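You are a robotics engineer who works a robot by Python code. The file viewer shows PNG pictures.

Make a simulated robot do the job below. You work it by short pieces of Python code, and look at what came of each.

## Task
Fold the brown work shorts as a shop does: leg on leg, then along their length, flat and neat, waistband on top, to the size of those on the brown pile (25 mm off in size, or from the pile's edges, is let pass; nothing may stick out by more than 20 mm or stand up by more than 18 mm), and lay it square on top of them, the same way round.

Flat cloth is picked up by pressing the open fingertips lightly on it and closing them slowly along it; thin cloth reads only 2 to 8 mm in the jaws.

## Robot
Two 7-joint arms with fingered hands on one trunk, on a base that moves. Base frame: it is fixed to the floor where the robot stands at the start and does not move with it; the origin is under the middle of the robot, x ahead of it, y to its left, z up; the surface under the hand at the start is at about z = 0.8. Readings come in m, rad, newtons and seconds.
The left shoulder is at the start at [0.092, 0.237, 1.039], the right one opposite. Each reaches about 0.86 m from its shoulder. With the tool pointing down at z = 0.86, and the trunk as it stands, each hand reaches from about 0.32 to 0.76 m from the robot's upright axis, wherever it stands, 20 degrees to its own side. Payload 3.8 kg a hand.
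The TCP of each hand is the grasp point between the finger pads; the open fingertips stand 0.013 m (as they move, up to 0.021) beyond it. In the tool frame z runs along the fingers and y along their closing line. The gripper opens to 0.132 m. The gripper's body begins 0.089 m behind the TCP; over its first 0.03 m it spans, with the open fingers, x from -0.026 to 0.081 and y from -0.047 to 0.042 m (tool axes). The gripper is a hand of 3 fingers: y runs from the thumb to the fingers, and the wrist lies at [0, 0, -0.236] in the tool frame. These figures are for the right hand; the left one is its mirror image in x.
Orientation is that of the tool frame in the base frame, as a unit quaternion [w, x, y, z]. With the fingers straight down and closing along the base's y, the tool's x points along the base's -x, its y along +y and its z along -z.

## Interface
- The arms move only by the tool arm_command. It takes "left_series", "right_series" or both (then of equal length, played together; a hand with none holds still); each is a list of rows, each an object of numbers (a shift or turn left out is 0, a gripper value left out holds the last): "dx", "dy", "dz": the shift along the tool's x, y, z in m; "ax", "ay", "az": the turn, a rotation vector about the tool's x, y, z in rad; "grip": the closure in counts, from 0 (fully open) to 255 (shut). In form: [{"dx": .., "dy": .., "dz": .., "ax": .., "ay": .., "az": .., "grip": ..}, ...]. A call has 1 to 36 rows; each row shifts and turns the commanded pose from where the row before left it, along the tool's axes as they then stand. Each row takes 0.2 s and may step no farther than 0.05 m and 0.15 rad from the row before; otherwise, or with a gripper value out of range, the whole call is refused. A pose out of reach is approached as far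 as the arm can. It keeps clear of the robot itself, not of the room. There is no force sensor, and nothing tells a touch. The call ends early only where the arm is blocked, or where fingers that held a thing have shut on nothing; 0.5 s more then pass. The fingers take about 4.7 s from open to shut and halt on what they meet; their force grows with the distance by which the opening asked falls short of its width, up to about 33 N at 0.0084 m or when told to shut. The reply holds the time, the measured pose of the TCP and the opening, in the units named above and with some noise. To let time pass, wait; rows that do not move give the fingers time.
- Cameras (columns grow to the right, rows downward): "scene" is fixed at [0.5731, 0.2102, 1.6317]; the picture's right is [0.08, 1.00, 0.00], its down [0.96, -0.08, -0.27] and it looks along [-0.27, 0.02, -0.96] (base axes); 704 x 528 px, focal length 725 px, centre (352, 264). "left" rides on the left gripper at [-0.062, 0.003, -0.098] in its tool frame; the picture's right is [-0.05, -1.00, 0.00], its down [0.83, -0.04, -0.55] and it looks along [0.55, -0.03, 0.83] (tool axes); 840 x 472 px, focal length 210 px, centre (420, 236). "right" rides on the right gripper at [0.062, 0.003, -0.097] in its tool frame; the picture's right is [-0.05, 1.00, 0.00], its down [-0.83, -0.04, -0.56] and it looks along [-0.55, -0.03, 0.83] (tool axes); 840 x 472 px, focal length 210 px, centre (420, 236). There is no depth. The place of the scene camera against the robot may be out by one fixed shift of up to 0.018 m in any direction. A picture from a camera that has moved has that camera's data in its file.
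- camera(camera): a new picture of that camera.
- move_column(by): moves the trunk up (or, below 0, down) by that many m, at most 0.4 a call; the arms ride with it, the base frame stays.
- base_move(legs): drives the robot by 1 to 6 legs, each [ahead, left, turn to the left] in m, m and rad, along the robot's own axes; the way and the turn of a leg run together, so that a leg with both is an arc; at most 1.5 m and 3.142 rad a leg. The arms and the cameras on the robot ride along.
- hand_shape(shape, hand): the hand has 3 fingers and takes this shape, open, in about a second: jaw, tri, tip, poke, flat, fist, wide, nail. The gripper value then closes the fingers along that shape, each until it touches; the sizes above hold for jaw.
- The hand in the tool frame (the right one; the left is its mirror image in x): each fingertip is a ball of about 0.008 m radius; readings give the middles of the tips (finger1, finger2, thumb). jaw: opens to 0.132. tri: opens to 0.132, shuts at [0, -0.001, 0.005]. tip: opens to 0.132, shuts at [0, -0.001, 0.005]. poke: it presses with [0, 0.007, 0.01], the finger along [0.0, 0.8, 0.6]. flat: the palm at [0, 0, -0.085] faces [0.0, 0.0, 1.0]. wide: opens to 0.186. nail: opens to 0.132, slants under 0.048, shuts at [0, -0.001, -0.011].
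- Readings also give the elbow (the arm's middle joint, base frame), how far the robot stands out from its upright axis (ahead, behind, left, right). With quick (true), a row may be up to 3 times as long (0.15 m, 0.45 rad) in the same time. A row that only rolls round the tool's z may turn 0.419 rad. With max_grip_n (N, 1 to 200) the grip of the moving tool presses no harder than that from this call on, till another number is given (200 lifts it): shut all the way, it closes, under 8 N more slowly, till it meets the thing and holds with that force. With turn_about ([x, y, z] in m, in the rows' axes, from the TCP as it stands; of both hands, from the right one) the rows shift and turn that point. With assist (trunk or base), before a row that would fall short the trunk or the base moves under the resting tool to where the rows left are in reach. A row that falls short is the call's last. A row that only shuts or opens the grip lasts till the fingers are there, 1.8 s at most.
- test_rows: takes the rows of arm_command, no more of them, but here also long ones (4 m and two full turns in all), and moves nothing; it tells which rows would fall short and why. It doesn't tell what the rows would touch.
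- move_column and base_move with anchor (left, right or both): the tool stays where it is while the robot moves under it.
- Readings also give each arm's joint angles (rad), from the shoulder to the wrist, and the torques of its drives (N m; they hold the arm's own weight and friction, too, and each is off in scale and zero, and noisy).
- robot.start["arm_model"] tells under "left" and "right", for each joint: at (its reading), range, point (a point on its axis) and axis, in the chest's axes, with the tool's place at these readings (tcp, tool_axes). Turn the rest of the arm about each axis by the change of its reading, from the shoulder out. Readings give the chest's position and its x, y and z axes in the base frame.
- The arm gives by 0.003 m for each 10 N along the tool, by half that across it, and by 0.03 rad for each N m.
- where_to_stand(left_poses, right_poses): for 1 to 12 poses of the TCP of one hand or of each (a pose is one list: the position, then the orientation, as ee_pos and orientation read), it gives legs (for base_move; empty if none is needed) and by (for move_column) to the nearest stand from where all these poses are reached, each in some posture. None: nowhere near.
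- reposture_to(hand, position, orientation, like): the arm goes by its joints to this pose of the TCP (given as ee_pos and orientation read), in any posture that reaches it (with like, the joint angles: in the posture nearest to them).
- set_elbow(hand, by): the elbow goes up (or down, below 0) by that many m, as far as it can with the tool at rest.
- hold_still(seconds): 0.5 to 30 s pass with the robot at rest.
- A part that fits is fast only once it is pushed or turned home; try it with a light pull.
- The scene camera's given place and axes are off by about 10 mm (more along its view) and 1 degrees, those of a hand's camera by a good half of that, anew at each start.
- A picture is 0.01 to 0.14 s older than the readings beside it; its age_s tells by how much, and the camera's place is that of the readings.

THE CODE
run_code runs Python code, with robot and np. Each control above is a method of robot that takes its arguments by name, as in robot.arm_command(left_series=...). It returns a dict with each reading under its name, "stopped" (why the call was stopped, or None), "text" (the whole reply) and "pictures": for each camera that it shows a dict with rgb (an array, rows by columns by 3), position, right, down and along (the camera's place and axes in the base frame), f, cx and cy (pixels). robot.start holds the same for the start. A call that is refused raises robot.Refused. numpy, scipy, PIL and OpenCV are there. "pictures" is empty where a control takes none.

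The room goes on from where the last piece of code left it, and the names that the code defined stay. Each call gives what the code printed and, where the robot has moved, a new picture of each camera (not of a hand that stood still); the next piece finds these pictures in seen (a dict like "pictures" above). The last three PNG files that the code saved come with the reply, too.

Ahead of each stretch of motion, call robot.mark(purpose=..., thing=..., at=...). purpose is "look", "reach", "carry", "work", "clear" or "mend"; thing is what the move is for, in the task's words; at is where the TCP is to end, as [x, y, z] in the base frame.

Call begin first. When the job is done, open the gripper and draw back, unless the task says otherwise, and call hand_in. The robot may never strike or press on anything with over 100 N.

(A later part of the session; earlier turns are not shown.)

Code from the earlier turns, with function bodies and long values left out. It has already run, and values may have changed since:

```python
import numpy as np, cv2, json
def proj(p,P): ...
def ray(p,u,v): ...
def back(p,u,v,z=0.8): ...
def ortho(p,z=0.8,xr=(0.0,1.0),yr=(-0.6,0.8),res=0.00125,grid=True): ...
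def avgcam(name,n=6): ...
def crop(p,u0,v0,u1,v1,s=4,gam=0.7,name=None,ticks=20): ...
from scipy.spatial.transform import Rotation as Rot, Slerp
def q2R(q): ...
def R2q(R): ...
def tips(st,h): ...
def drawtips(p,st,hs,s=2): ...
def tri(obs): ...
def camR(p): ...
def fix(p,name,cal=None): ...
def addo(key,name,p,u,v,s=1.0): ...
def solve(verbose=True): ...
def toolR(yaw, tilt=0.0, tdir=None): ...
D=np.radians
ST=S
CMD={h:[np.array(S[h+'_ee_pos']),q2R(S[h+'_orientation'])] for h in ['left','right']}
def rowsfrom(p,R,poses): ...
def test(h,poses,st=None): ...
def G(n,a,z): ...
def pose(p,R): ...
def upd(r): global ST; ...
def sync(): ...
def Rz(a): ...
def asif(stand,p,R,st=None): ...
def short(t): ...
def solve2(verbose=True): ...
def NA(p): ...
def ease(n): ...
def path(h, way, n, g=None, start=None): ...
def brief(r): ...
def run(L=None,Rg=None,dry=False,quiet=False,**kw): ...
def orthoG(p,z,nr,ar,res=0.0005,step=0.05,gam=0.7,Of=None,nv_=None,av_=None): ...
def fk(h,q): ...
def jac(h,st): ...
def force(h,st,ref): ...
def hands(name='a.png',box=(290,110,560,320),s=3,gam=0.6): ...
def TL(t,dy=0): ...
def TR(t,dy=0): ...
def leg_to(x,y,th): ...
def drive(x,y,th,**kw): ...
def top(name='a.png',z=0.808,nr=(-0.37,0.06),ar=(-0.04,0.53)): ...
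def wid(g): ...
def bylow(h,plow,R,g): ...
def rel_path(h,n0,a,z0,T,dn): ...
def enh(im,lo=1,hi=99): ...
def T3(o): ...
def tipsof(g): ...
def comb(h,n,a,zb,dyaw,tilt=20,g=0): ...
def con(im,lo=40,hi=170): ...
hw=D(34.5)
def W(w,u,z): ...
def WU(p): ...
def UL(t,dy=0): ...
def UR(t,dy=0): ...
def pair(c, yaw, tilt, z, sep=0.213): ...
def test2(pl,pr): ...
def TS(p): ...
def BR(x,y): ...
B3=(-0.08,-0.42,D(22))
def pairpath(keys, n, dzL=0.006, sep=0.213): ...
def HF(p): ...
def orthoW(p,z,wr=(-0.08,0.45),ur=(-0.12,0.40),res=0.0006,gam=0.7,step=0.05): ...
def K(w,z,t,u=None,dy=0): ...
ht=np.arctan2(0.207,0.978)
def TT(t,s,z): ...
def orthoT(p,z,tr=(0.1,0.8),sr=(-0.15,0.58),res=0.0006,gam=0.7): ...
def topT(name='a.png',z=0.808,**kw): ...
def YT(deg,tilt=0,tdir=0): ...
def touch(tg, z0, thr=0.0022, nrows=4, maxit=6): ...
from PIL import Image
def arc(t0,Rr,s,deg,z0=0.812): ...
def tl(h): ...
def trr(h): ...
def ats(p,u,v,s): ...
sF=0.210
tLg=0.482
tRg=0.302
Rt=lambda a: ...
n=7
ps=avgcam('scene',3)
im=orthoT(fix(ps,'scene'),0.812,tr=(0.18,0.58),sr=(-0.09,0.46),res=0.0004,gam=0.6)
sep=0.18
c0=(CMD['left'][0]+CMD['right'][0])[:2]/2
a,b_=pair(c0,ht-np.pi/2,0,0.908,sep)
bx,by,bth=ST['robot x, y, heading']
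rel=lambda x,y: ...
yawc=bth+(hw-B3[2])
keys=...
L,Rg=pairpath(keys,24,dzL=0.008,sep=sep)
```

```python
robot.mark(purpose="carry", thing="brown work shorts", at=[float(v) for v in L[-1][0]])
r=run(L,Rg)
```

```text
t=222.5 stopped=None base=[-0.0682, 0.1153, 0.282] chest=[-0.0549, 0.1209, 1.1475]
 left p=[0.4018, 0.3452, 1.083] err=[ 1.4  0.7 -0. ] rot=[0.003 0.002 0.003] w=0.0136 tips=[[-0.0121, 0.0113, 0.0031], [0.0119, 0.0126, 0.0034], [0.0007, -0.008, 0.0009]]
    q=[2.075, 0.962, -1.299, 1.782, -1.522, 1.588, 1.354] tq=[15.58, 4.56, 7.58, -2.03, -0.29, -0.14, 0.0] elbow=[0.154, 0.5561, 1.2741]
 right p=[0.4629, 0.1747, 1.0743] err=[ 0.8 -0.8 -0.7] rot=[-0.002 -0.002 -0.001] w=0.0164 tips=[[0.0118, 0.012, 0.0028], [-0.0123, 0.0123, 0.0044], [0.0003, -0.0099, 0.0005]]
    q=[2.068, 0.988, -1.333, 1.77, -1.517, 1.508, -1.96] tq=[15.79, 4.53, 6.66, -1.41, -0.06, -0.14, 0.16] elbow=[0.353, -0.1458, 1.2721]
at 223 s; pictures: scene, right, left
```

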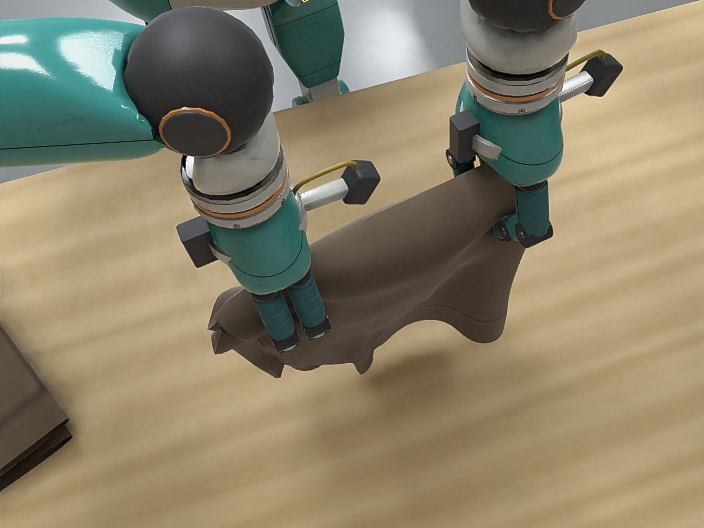

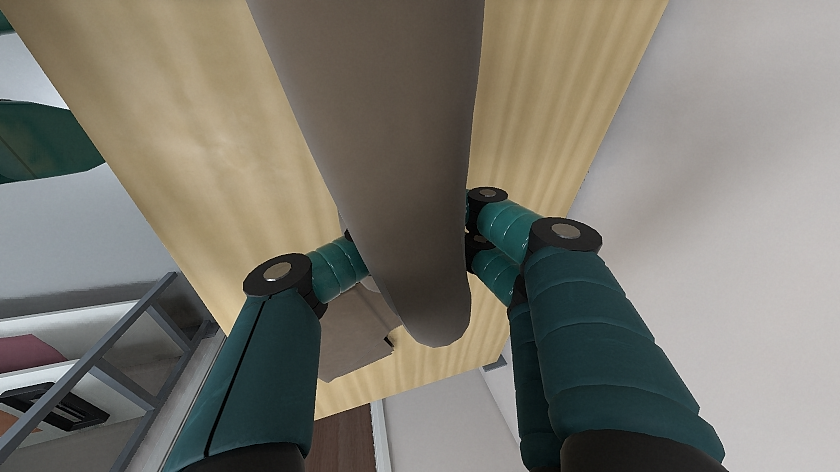

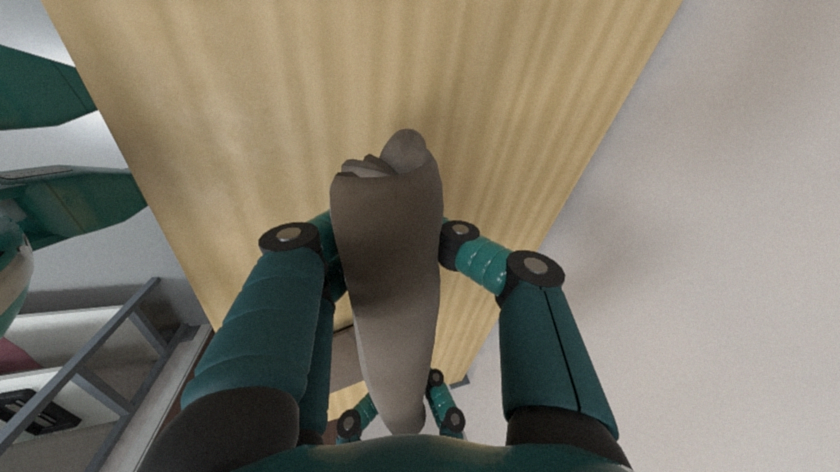

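```python
ps=avgcam('scene',8); pl=avgcam('left',6); pr=avgcam('right',4)
crop(ps,190,150,550,400,s=4,gam=0.55,name='a.png')
crop(pl,300,100,500,260,s=6,gam=0.55,name='b.png')
```

```text
at 224 s; pictures: a.png, b.png
```

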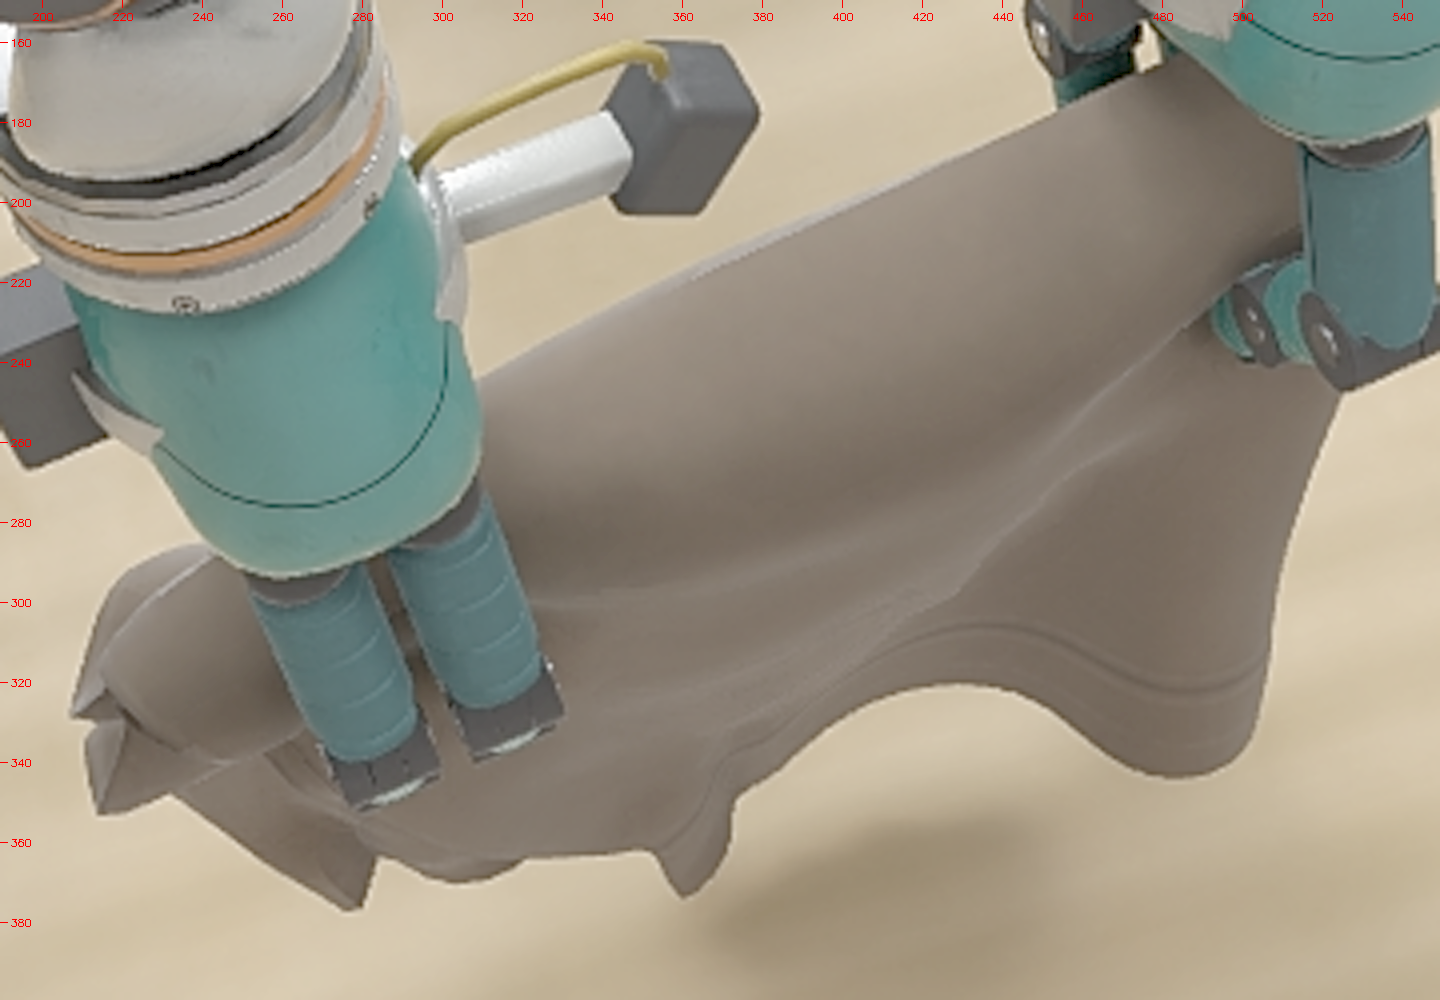

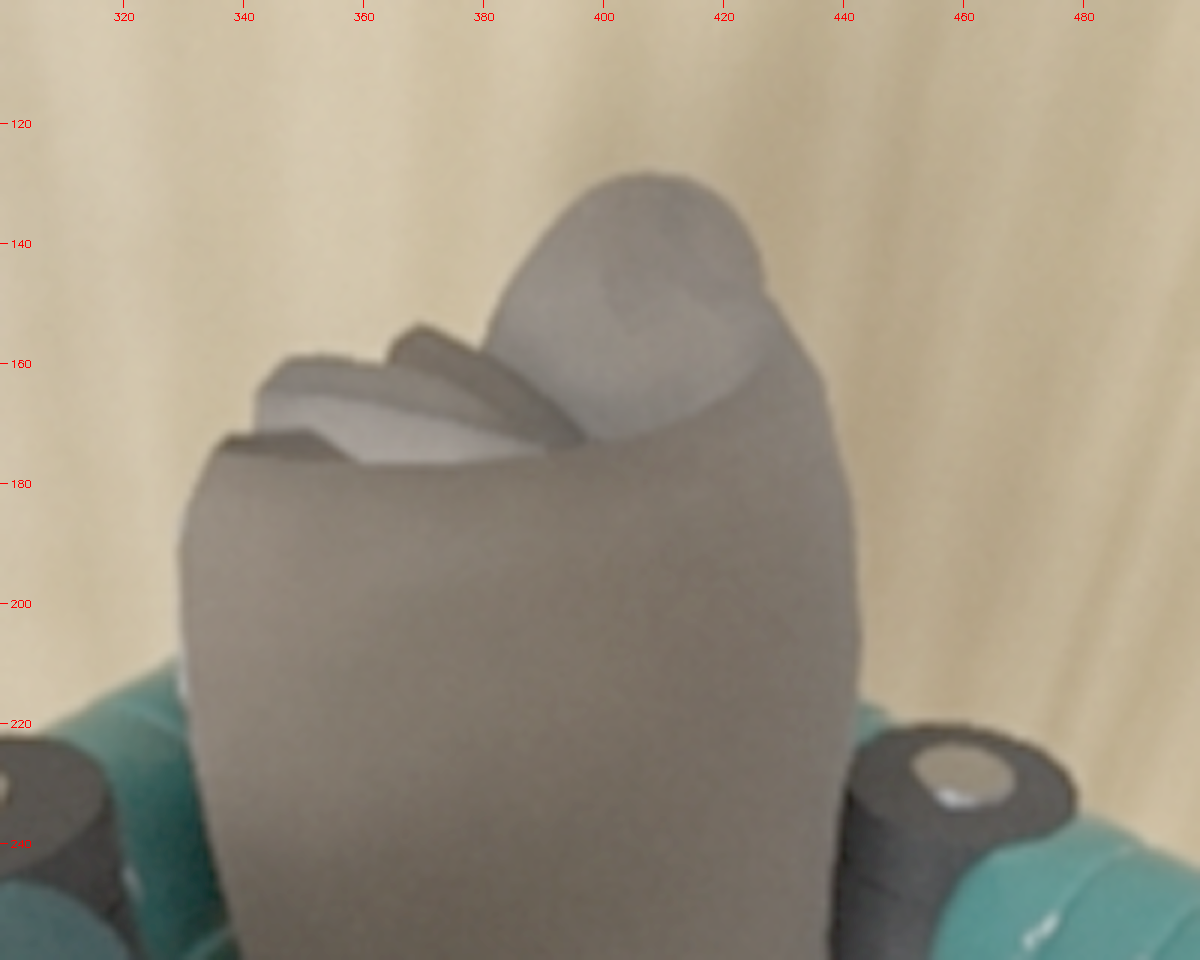

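```python
fs=fix(ps,'scene')
cc=(ST['left_ee_pos'][0]+ST['right_ee_pos'][0])/2,(ST['left_ee_pos'][1]+ST['right_ee_pos'][1])/2
yw=yawc-0.15
def loc(P):
    d=np.array(P[:2])-cc
    return np.round([d@[np.cos(yw),np.sin(yw)],d@[np.sin(yw),-np.cos(yw)]+0.131,P[2]],3)
for nm,uv,z in [('Lhem?',(278,377),0.94),('p2',(215,352),0.94),('p2hi',(215,352),1.07),('p3',(208,328),0.94),('p3hi',(208,328),1.08),('waistcorner',(361,373),0.885),('wave',(430,320),0.88),('tube',(483,344),0.88),('tubeL',(505,325),0.88),('hip',(305,370),1.0)]:
    print(nm,loc(back(fs,*uv,z=z)))
```

```text
Lhem? [0.023 0.253 0.94 ]
p2 [-0.023  0.298  0.94 ]
p2hi [0.004 0.286 1.07 ]
p3 [-0.047  0.295  0.94 ]
p3hi [-0.013  0.283  1.08 ]
waistcorner [0.047 0.177 0.885]
wave [0.027 0.088 0.88 ]
tube [0.072 0.049 0.88 ]
tubeL [0.064 0.019 0.88 ]
hip [0.035 0.229 1.   ]
at 224 s; pictures: none, as the robot has not moved
```

```python
print(leg_to(*B3))
cB=np.array([B3[0]+0.52*np.cos(B3[2]),B3[1]+0.52*np.sin(B3[2]),1.075])
robot.mark(purpose="carry", thing="brown work shorts", at=[float(v) for v in cB])
r=drive(*B3)
sync()
print(brief(ST))
```

```text
[-0.18620422415943969, -0.5022567749437852, 0.1019724354387525]
t=228.7 stopped=None base=[-0.0812, -0.4185, 0.387] chest=[-0.0683, -0.4139, 1.1474]
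 left p=[0.3618, -0.1423, 1.0836] err=[ 1.  -0.9  0.6] rot=[0.005 0.    0.005] w=0.0133 tips=[[-0.0121, 0.0113, 0.0031], [0.0119, 0.0126, 0.0034], [0.0007, -0.008, 0.0009]]
    q=[2.077, 0.96, -1.297, 1.78, -1.522, 1.588, 1.354] tq=[15.49, 4.4, 7.41, -1.79, -0.41, -0.08, 0.04] elbow=[0.0931, 0.0421, 1.2741]
 right p=[0.4405, -0.305, 1.0742] err=[ 0.6 -1.9 -0.8] rot=[ 0.001 -0.004  0.001] w=0.0157 tips=[[0.0118, 0.012, 0.0028], [-0.0123, 0.0123, 0.0044], [0.0003, -0.0099, 0.0005]]
    q=[2.07, 0.988, -1.333, 1.77, -1.517, 1.508, -1.96] tq=[15.33, 4.6, 7.03, -1.29, -0.17, -0.22, 0.1] elbow=[0.3661, -0.6341, 1.2719]

t=228.7 stopped=None base=[-0.0812, -0.4185, 0.387] chest=[-0.0683, -0.4139, 1.1474]
 left p=[0.3618, -0.1423, 1.0836] err=[0. 0. 0.] rot=[0. 0. 0.] w=0.0133 tips=[[-0.0121, 0.0113, 0.0031], [0.0119, 0.0126, 0.0034], [0.0007, -0.008, 0.0009]]
    q=[2.077, 0.96, -1.297, 1.78, -1.522, 1.588, 1.354] tq=[15.49, 4.4, 7.41, -1.79, -0.41, -0.08, 0.04] elbow=[0.0931, 0.0421, 1.2741]
 right p=[0.4405, -0.305, 1.0742] err=[0. 0. 0.] rot=[0. 0. 0.] w=0.0157 tips=[[0.0118, 0.012, 0.0028], [-0.0123, 0.0123, 0.0044], [0.0003, -0.0099, 0.0005]]
    q=[2.07, 0.988, -1.333, 1.77, -1.517, 1.508, -1.96] tq=[15.33, 4.6, 7.03, -1.29, -0.17, -0.22, 0.1] elbow=[0.3661, -0.6341, 1.2719]
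at 229 s; pictures: scene, right, left
```

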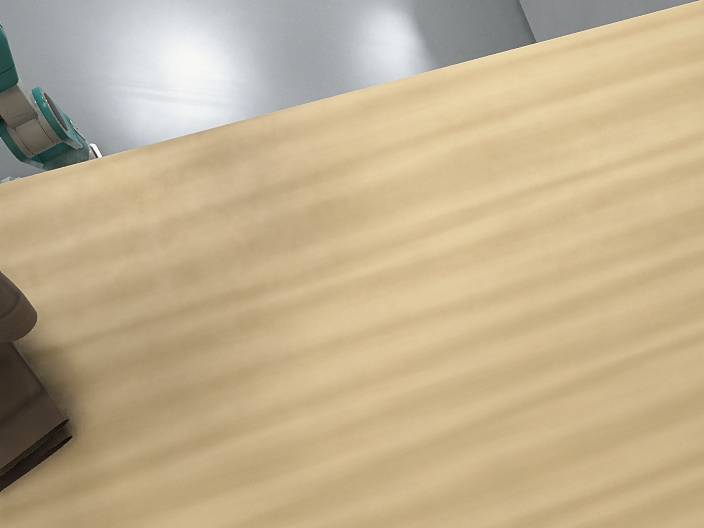

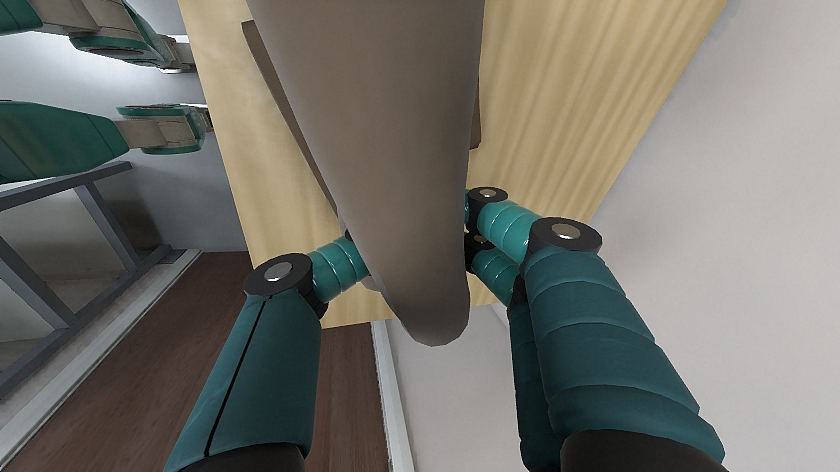

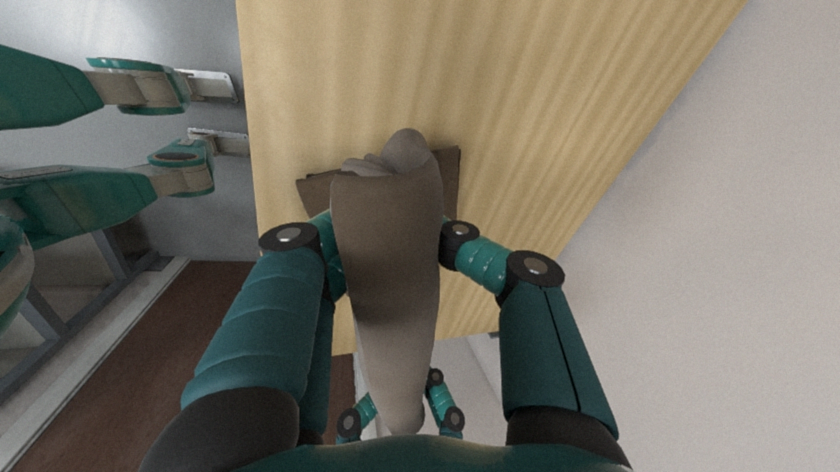

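```python
pl=avgcam('left',6); fl=fix(pl,'left'); pr=avgcam('right',6); fr=fix(pr,'right')
a=np.array(orthoW(fl,0.833,res=0.0007)); b_=np.array(orthoW(fr,0.833,res=0.0007))
Image.fromarray(np.concatenate([a,b_],1).astype(np.uint8)).save('a.png')
uL=0.040; uC=uL+sep/2; uR=uL+sep
c0=(CMD['left'][0]+CMD['right'][0])[:2]/2
k0=(*c0,1.0745,yawc-0.15+(ST['robot x, y, heading'][2]-bth),18)
print(WU(np.r_[c0,1]),np.degrees(k0[3]))
keys=[k0,K(0.27,1.075,36,dy=-0.12),K(0.385,1.05,54,dy=-0.03),K(0.385,1.005,55),K(0.335,0.962,52),K(0.22,0.945,48),K(0.155,0.915,45),K(0.105,0.882,43),K(0.073,0.858,42)]
L,Rg=pairpath(keys,36,dzL=0.007,sep=sep)
print(short(test2(L,Rg)))
```

```text
[0.0946 0.0541 1.    ] 26.079099744600512
every row is in reach
at 230 s; pictures: scene, a.png
```

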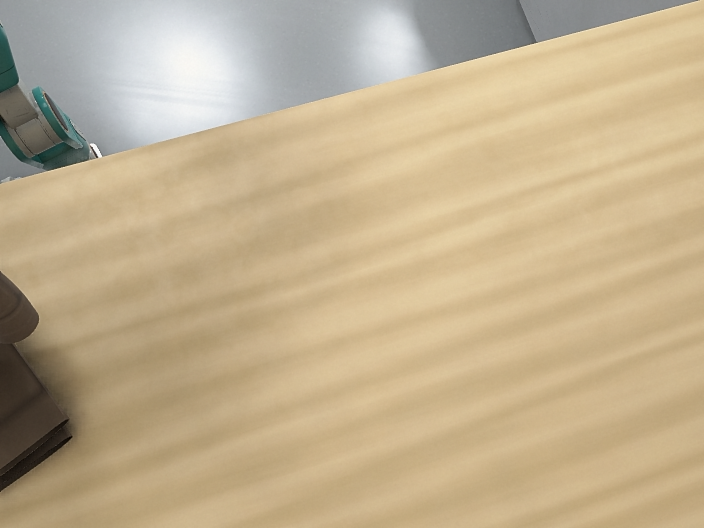

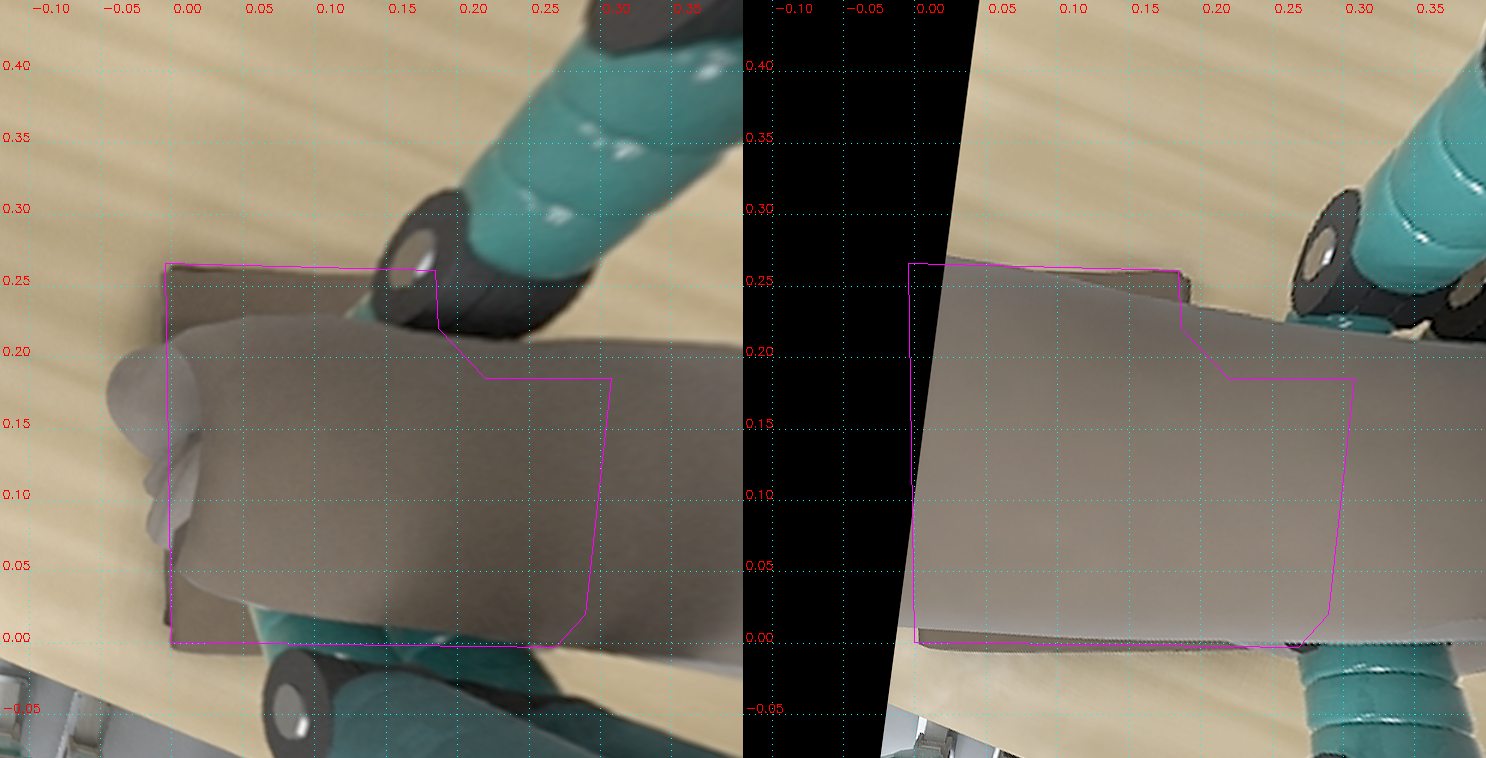

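```python
keysA=[k0,K(0.27,1.075,36,dy=-0.12),K(0.385,1.045,54,dy=-0.03),K(0.385,0.995,55),K(0.335,0.95,53),K(0.29,0.937,51)]
L,Rg=pairpath(keysA,22,dzL=0.007,sep=sep)
print(short(test2(L,Rg)))
for ps_,h in ((L,'left'),(Rg,'right')):
    rows=rowsfrom(*CMD[h],ps_); print(max(np.linalg.norm([r_['ax'],r_['ay'],r_['az']]) for r_ in rows),max(np.linalg.norm([r_['dx'],r_['dy'],r_['dz']]) for r_ in rows))
robot.mark(purpose="carry", thing="brown work shorts", at=[float(v) for v in W(0.068,uL,0.865)])
r=run(L,Rg)
ps=avgcam('scene',4)
crop(ps,0,300,260,528,s=5,gam=0.55,name='a.png')
```

```text
every row is in reach
0.09135827343338948 0.03233841408185286
0.09135827343338955 0.03576217142521466
t=235.1 stopped=None base=[-0.0812, -0.4182, 0.387] chest=[-0.0686, -0.4129, 1.1473]
 left p=[0.5542, -0.1003, 0.943] err=[ 0.  1. -1.] rot=[-0.001 -0.001  0.   ] w=0.0133 tips=[[-0.0121, 0.0113, 0.0031], [0.0119, 0.0126, 0.0034], [0.0007, -0.008, 0.0009]]
    q=[1.868, 0.567, -1.607, 1.337, -2.367, 1.218, 1.667] tq=[19.02, 5.03, 6.75, -1.28, -0.76, 0.08, -0.02] elbow=[0.172, -0.031, 1.173]
 right p=[0.656, -0.249, 0.9371] err=[-0.1  0.7  0.1] rot=[-0.004 -0.    -0.003] w=0.0147 tips=[[0.0127, 0.0129, 0.0038], [-0.0122, 0.0136, 0.0034], [0.0, -0.0086, -0.0002]]
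    q=[1.67, 0.852, -1.422, 1.363, -2.309, 0.757, -2.084] tq=[17.9, 6.4, 6.64, -0.42, -0.35, -0.52, 0.01] elbow=[0.3861, -0.6201, 1.145]
at 236 s; pictures: scene, right, left, a.png
```

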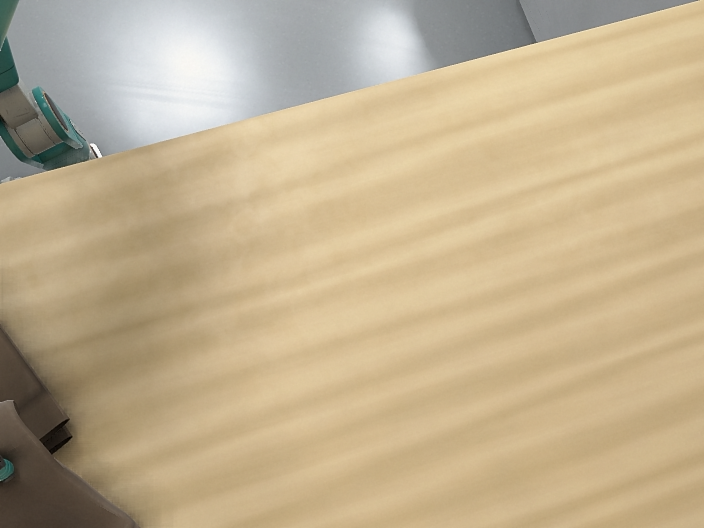

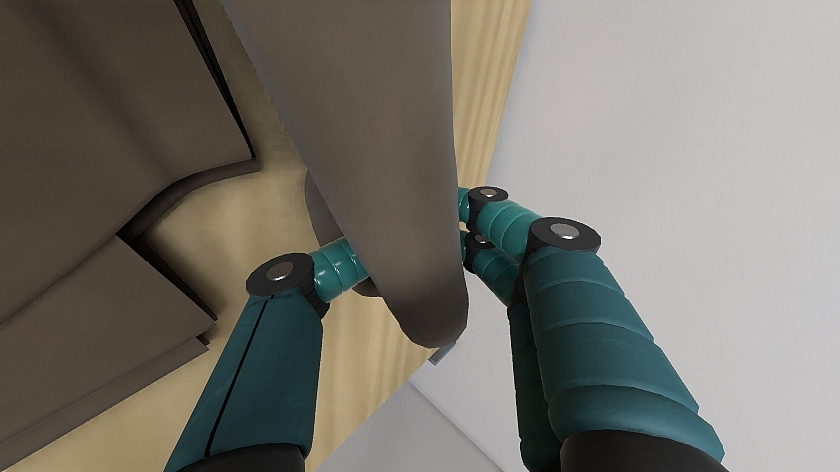

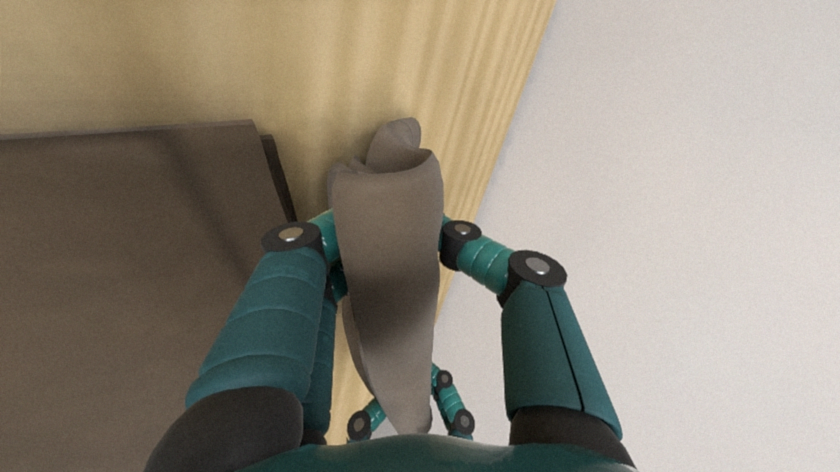

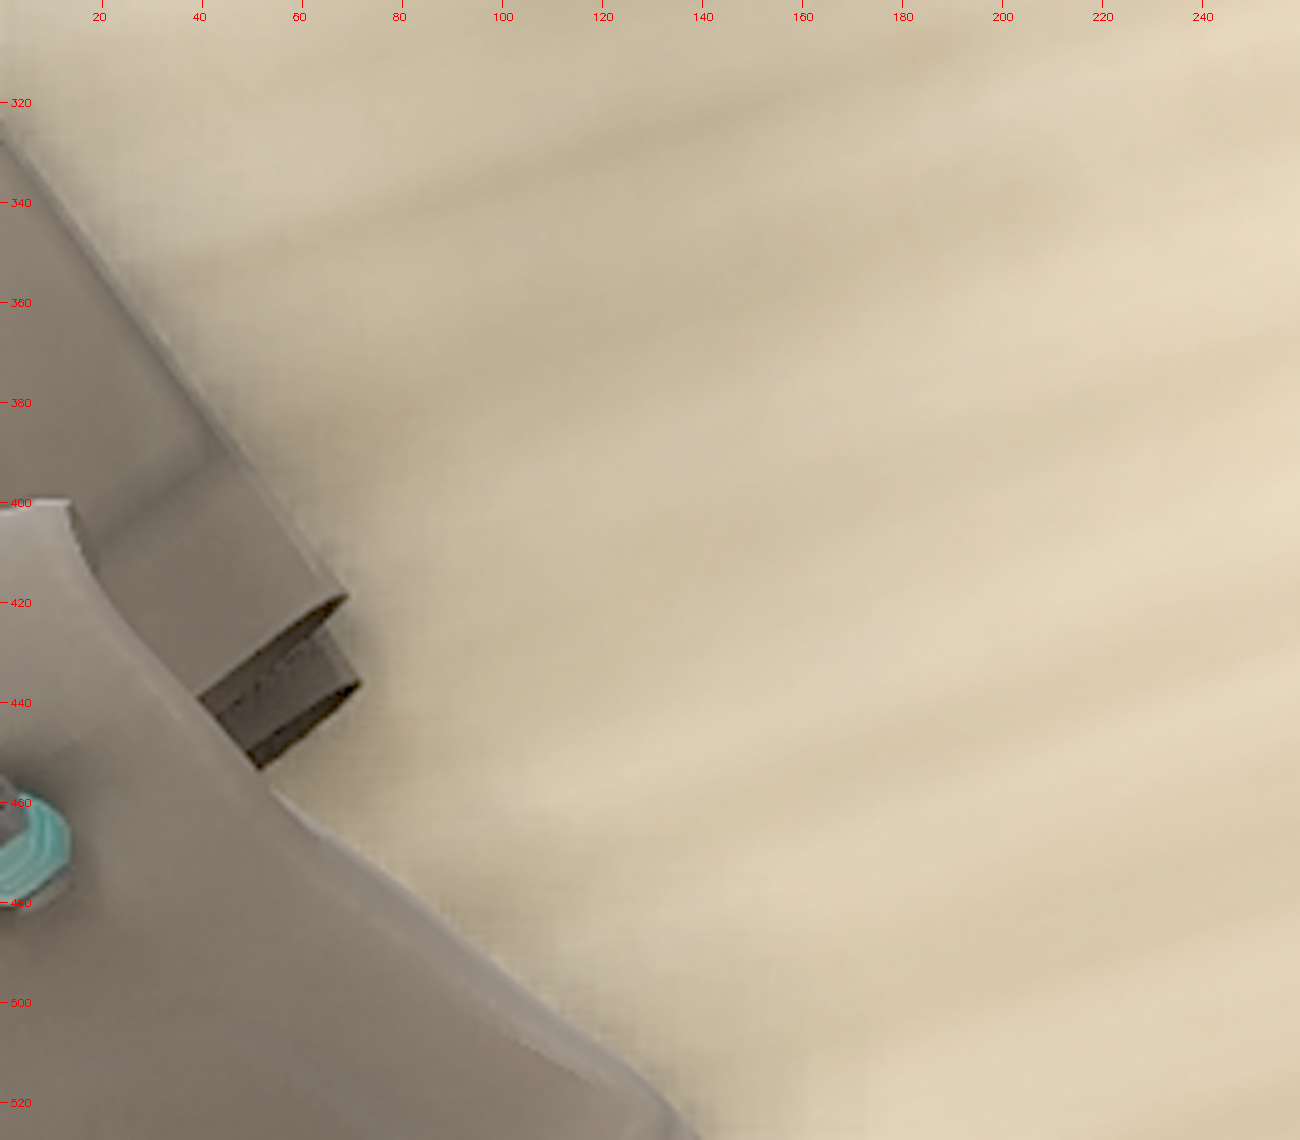

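```python
keysB=[K(0.29,0.937,51),K(0.235,0.925,49),K(0.175,0.908,46),K(0.125,0.888,44)]
L,Rg=pairpath(keysB,10,dzL=0.007,sep=sep)
print(short(test2(L,Rg)))
r=run(L,Rg)
ps=avgcam('scene',4)
crop(ps,0,250,200,528,s=4,gam=0.55,name='a.png')
```

```text
every row is in reach
t=239.2 stopped=None base=[-0.0812, -0.4182, 0.387] chest=[-0.0684, -0.4128, 1.1471]
 left p=[0.418, -0.1941, 0.8948] err=[-0.2  0.7 -0.2] rot=[-0.005  0.002 -0.001] w=0.0133 tips=[[-0.0121, 0.0113, 0.0031], [0.0119, 0.0126, 0.0034], [0.0007, -0.008, 0.0009]]
    q=[1.836, 0.574, -1.613, 1.84, -2.346, 1.529, 2.011] tq=[15.61, 4.78, 7.31, 0.19, -0.52, 0.2, 0.0] elbow=[0.1709, -0.0268, 1.1631]
 right p=[0.5199, -0.3423, 0.8879] err=[-0.3  0.8 -0.1] rot=[ 0.001 -0.001 -0.001] w=0.0143 tips=[[0.0118, 0.0117, 0.0043], [-0.012, 0.0124, 0.004], [-0.0001, -0.0079, 0.001]]
    q=[1.534, 1.147, -1.442, 2.016, -2.498, 0.986, -1.778] tq=[14.08, 5.94, 6.21, 0.61, -0.16, -0.27, 0.01] elbow=[0.368, -0.7209, 1.1439]
at 239 s; pictures: scene, right, left, a.png
```

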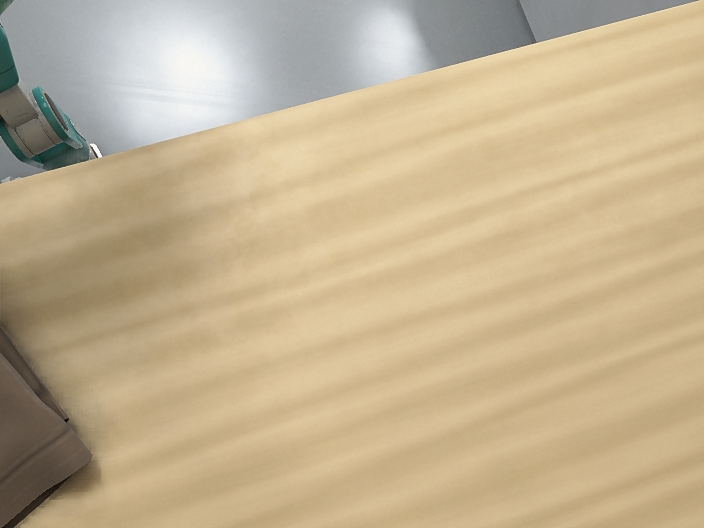

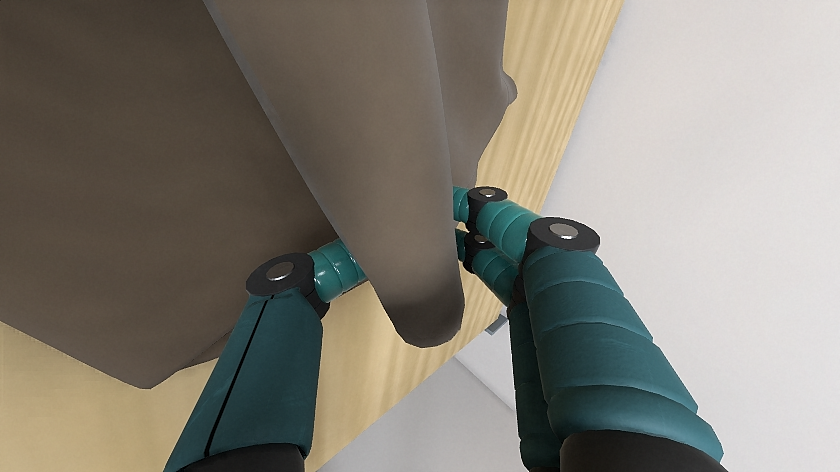

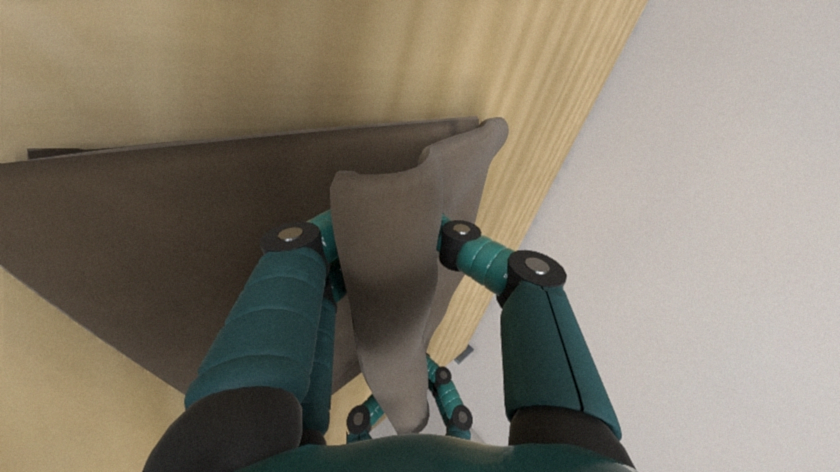

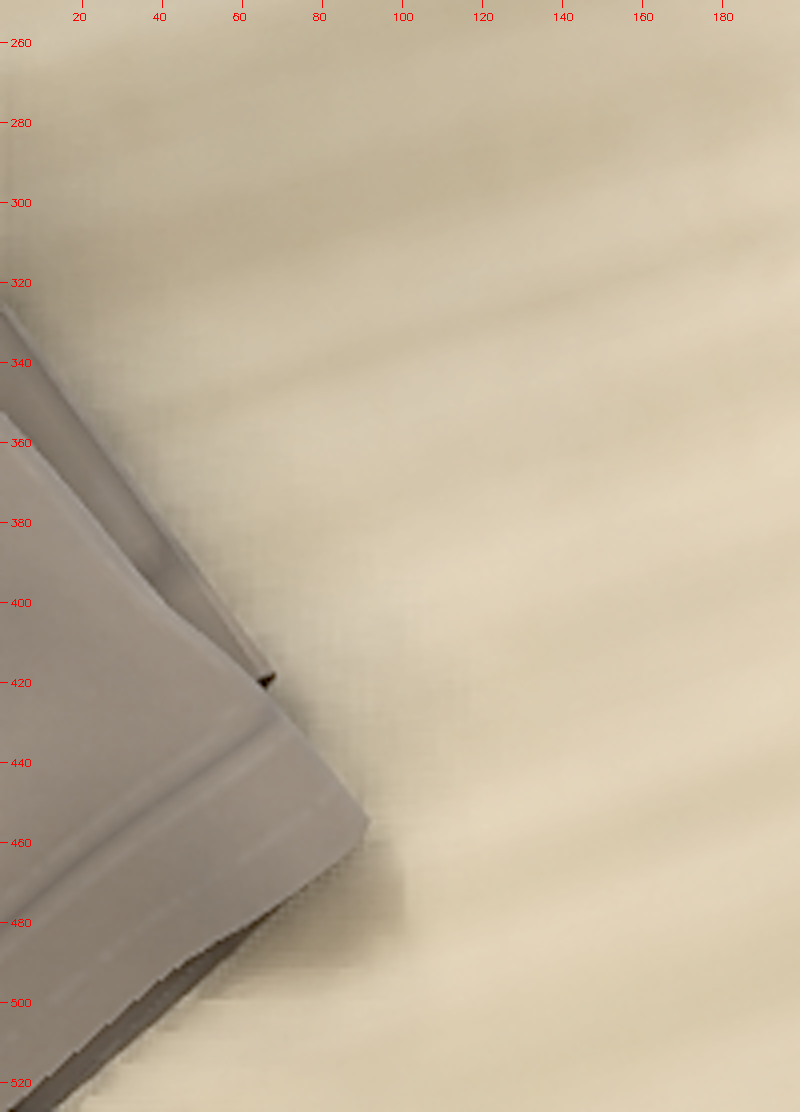

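```python
fs=fix(ps,'scene'); pl=avgcam('left',4); fl=fix(pl,'left')
print('pile corner',WU(back(fs,68,419,z=0.833)),WU(back(fs,0,326,z=0.833)))
for z in (0.835,0.85,0.865):
    print(z,WU(back(fs,91,455,z=z)),WU(back(fs,0,526,z=z)),WU(back(fs,0,352,z=z+0.02)))
X,e=tri([(fs,91,455),(fl,503,119)]); print(WU(X),e)
X,e=tri([(fs,68,419),(fl,477,118)]); print(WU(X),e)
print(WU(ST['left_ee_pos']),WU(ST['right_ee_pos']))
```

```text
pile corner [ 0.2661 -0.0047  0.833 ] [ 0.136  -0.0027  0.833 ]
0.835 [ 0.3125 -0.0033  0.835 ] [0.3125 0.1066 0.835 ] [0.1693 0.0067 0.855 ]
0.85 [ 0.3157 -0.007   0.85  ] [0.3158 0.1008 0.85  ] [0.1754 0.0028 0.87  ]
0.865 [ 0.3189 -0.0106  0.865 ] [0.319  0.0951 0.865 ] [ 0.1815 -0.0012  0.885 ]
[ 0.3126 -0.0029  0.8356] [[-0.5, 0.4], [0.0, -0.6]]
[ 0.2656 -0.0041  0.8314] [[-0.2, 0.1], [-0.0, -0.3]]
[0.1252 0.0393 0.8948] [0.1253 0.2192 0.8879]
at 239 s; pictures: none, as the robot has not moved
```

```python
keysC=[K(0.125,0.888,44),K(0.094,0.871,43),K(0.067,0.856,42)]
L,Rg=pairpath(keysC,6,dzL=0.007,sep=sep)
print(short(test2(L,Rg)))
r=run(L,Rg)
ps=avgcam('scene',4); fs=fix(ps,'scene')
crop(ps,0,290,160,528,s=5,gam=0.55,name='a.png')
```

```text
every row is in reach
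t=240.9 stopped=None base=[-0.0812, -0.4182, 0.387] chest=[-0.0684, -0.4128, 1.1471]
 left p=[0.3704, -0.2268, 0.8625] err=[-0.   0.8 -0.5] rot=[-0.001 -0.003 -0.005] w=0.0133 tips=[[-0.0121, 0.0113, 0.0031], [0.0119, 0.0126, 0.0034], [0.0007, -0.008, 0.0009]]
    q=[1.777, 0.504, -1.63, 1.939, -2.379, 1.628, 2.138] tq=[14.37, 3.29, 6.59, 1.13, -0.31, 0.35, 0.05] elbow=[0.1771, -0.0408, 1.1369]
 right p=[0.4722, -0.3748, 0.8562] err=[-0.2  1.2  0.2] rot=[ 0.002 -0.001 -0.   ] w=0.014 tips=[[0.0118, 0.0117, 0.0043], [-0.012, 0.0124, 0.004], [-0.0001, -0.0079, 0.001]]
    q=[1.435, 1.203, -1.457, 2.178, -2.613, 1.045, -1.684] tq=[11.09, 6.6, 4.33, 1.06, 0.1, -0.12, 0.03] elbow=[0.3571, -0.7458, 1.1303]
at 241 s; pictures: scene, right, left, a.png
```

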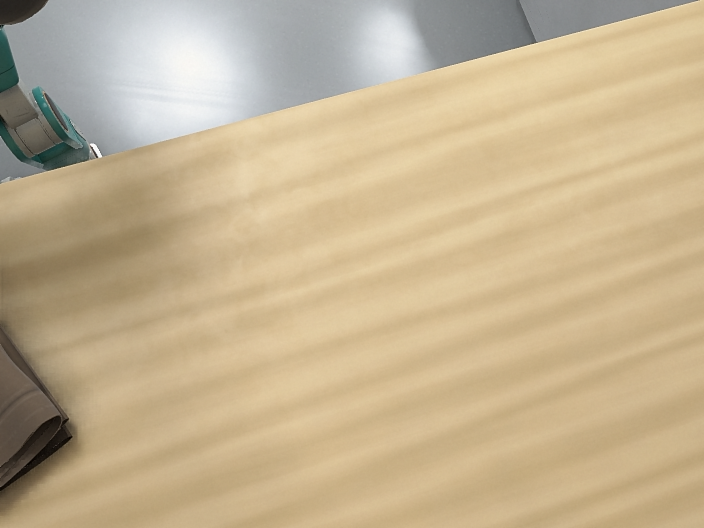

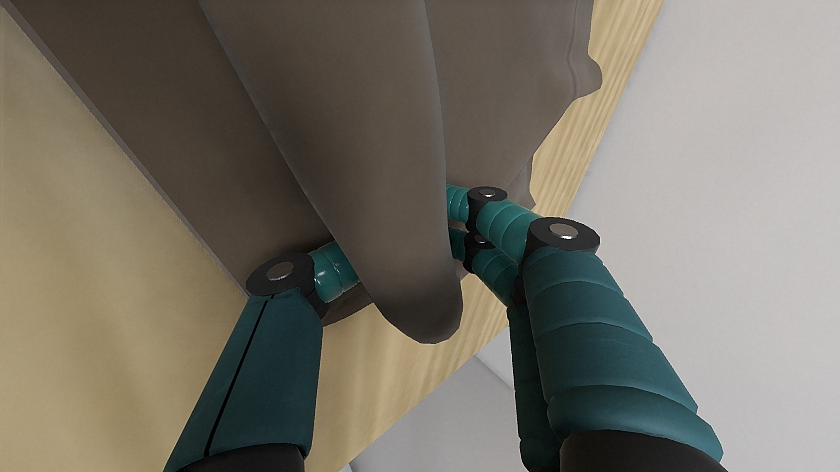

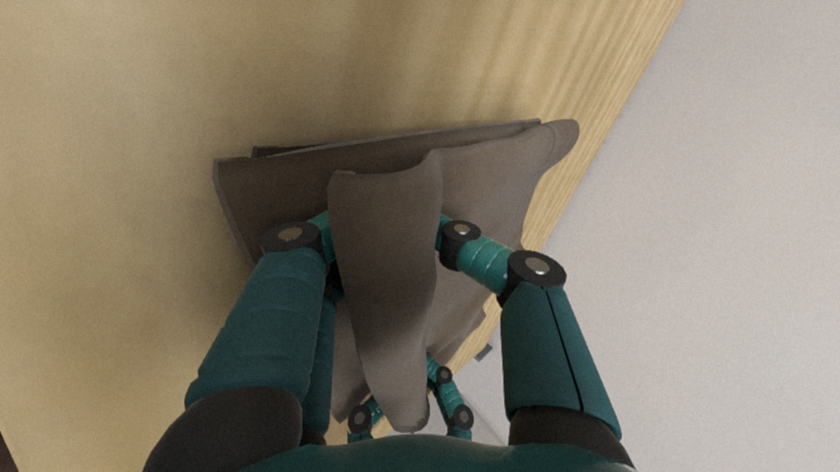

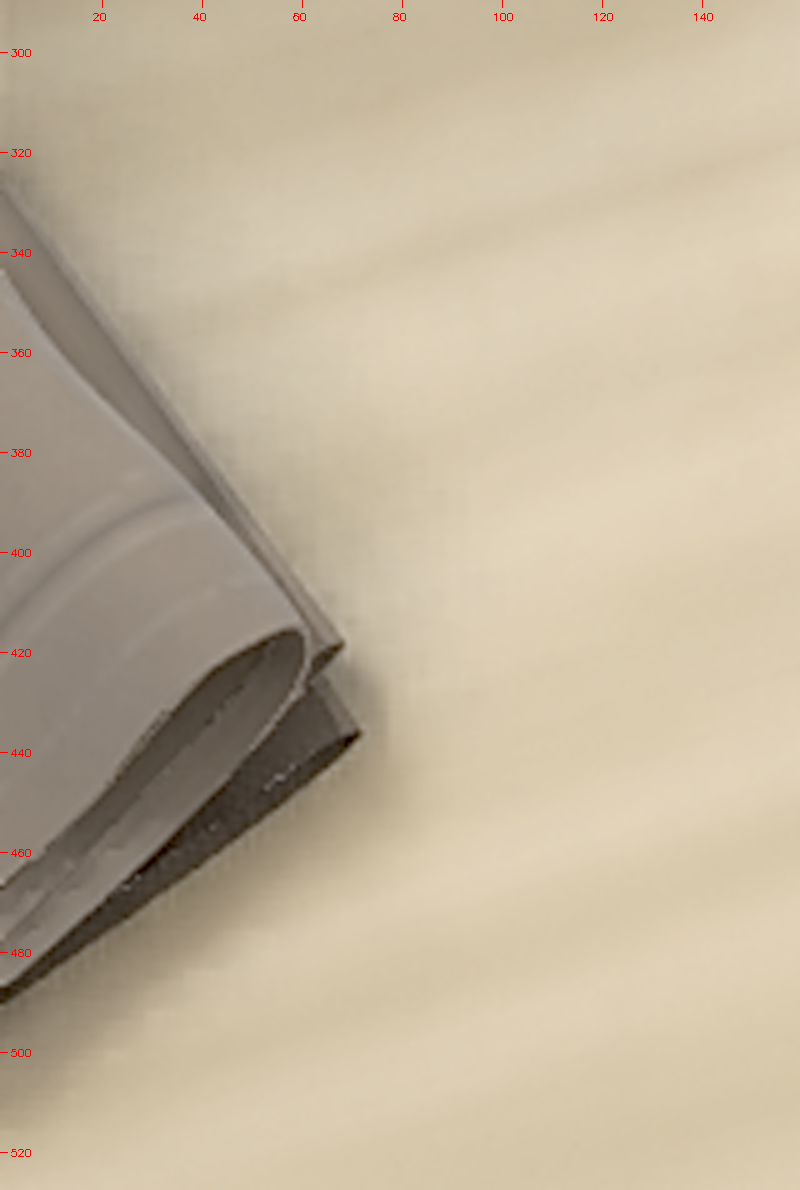

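```python
print('L waist', WU(back(fs,61,427,z=0.837)),WU(back(fs,30,459,z=0.837)),WU(back(fs,0,487,z=0.837)))
print('U waist', WU(back(fs,0,467,z=0.845)),WU(back(fs,57,415,z=0.865)))
pl=avgcam('left',4); fl=fix(pl,'left')
X,e=tri([(fs,57,415),(fl,578,126)]); print(WU(X),e)
def relpose(h,wl,zl,tau,g,u):
    half=(wid(g)+0.016)/2 if g<222 else 0.011
    t_=D(tau)
    w=wl+half*np.cos(t_)-0.004*np.sin(t_); z=zl+half*np.sin(t_)+0.004*np.cos(t_)
    R_=UL(tau) if h=='left' else UR(tau)
    return (W(w,u,z+(0.007 if h=='left' else 0)),R_,int(g))
print(np.abs(UL(42)-CMD['left'][1]).max(),np.abs(UR(42)-CMD['right'][1]).max())
seq=[(0.0615,0.8456,42,222),(0.061,0.8455,42,208),(0.060,0.8452,42,196),(0.059,0.845,42,184),(0.058,0.845,42,172),(0.056,0.845,42,160),(0.052,0.845,41.5,148),(0.044,0.845,41,136),(0.032,0.8452,39.5,124),(0.018,0.8455,37.5,115),(0.003,0.846,35,115),(-0.011,0.8465,32,115),(-0.022,0.848,29,115),(-0.03,0.851,26,115)]
L=[relpose('left',*s_,uL) for s_ in seq]; Rg=[relpose('right',*s_,uR) for s_ in seq]
print([WU(x[0]).tolist() for x in Rg])
L+=path('left',[(W(0.012,uL,0.905),UL(20)),(W(0.02,uL,0.945),UL(12))],5,g=115,start=L[-1][:2])
Rg+=path('right',[(W(0.012,uR,0.90),UR(20)),(W(0.02,uR,0.94),UR(12))],5,g=115,start=Rg[-1][:2])
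print(short(test2(L,Rg)))
```

```text
L waist [0.2695 0.0045 0.837 ] [0.2765 0.047  0.837 ] [0.2807 0.0856 0.837 ]
U waist [0.2661 0.0723 0.845 ] [ 0.2644 -0.0061  0.865 ]
[ 0.2654 -0.0046  0.8689] [[-2.2, 1.4], [0.4, -2.8]]
0.0 0.0
[[0.067, 0.22, 0.8559], [0.0733, 0.22, 0.862], [0.0746, 0.22, 0.8637], [0.0759, 0.22, 0.8656], [0.0772, 0.22, 0.8677], [0.0775, 0.22, 0.8698], [0.0761, 0.22, 0.8716], [0.0707, 0.22, 0.8735], [0.0618, 0.22, 0.8749], [0.0507, 0.22, 0.8756], [0.0369, 0.22, 0.8746], [0.0244, 0.22, 0.8733], [0.0147, 0.22, 0.8729], [0.008, 0.22, 0.874]]
every row is in reach
at 241 s; pictures: scene
```

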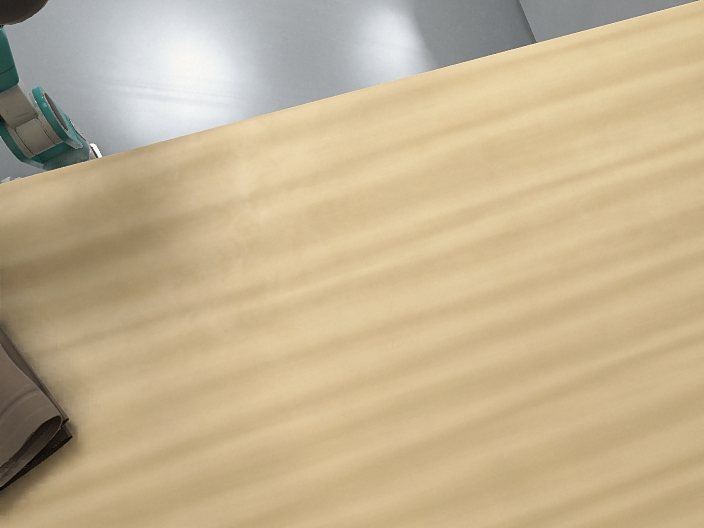

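```python
def relpose(h,wl,zl,tau,g,u):
    half=max(0.011,(wid(g)+0.016)/2)
    t_=D(tau)
    w=wl+half*np.cos(t_)-0.004*np.sin(t_); z=zl+half*np.sin(t_)+0.004*np.cos(t_)
    R_=UL(tau) if h=='left' else UR(tau)
    return (W(w,u,z+(0.007 if h=='left' else 0)),R_,int(g))
seq=[(0.058,0.8455,42,255),(0.0545,0.8452,42,255),(0.0545,0.8452,42,238),(0.0545,0.8452,42,227),(0.0545,0.8452,42,216),(0.0545,0.8452,42,205),(0.0545,0.8452,42,194),(0.054,0.8452,42,183),(0.053,0.8452,42,172),(0.051,0.8452,42,161),(0.046,0.8452,41.5,150),(0.038,0.8452,41,139),(0.026,0.8452,39.5,128),(0.012,0.8455,37.5,117),(-0.003,0.846,35,115),(-0.017,0.8465,32,115),(-0.028,0.848,29,115),(-0.036,0.851,26,115)]
L=[relpose('left',*s_,uL) for s_ in seq]; Rg=[relpose('right',*s_,uR) for s_ in seq]
L+=path('left',[(W(0.006,uL,0.91),UL(20)),(W(0.02,uL,0.955),UL(12))],5,g=115,start=L[-1][:2])
Rg+=path('right',[(W(0.006,uR,0.905),UR(20)),(W(0.02,uR,0.95),UR(12))],5,g=115,start=Rg[-1][:2])
print(short(test2(L,Rg)))
robot.mark(purpose="clear", thing="brown work shorts", at=[float(v) for v in L[-1][0]])
r=run(L,Rg)
pl=avgcam('left',6); fl=fix(pl,'left'); pr=avgcam('right',6); fr=fix(pr,'right')
a=np.array(orthoW(fl,0.85,res=0.0007)); b_=np.array(orthoW(fr,0.85,res=0.0007))
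Image.fromarray(np.concatenate([a,b_],1).astype(np.uint8)).save('a.png')
```

```text
every row is in reach
t=246.5 stopped=None base=[-0.0812, -0.4182, 0.387] chest=[-0.0688, -0.4131, 1.1477]
 left p=[0.3317, -0.2532, 0.9553] err=[0.  1.  0.3] rot=[-0.    -0.003 -0.003] w=0.0717 tips=[[-0.0125, 0.0446, 0.0055], [0.0124, 0.044, 0.0048], [-0.0005, -0.0453, 0.0043]]
    q=[1.848, 0.641, -1.269, 1.854, -1.703, 1.621, 1.813] tq=[15.27, 3.87, 7.18, -0.15, -0.19, 0.04, 0.01] elbow=[0.1609, -0.0119, 1.184]
 right p=[0.4346, -0.4019, 0.9505] err=[1.  0.7 0.5] rot=[-0.    -0.003 -0.002] w=0.0728 tips=[[0.0118, 0.0439, 0.0056], [-0.0121, 0.0445, 0.0049], [0.0005, -0.0446, 0.0058]]
    q=[1.787, 1.232, -1.384, 2.021, -1.611, 1.328, -2.15] tq=[12.63, 4.36, 6.16, -0.71, 0.21, -0.2, 0.13] elbow=[0.3609, -0.7249, 1.215]
at 247 s; pictures: scene, right, left, a.png
```

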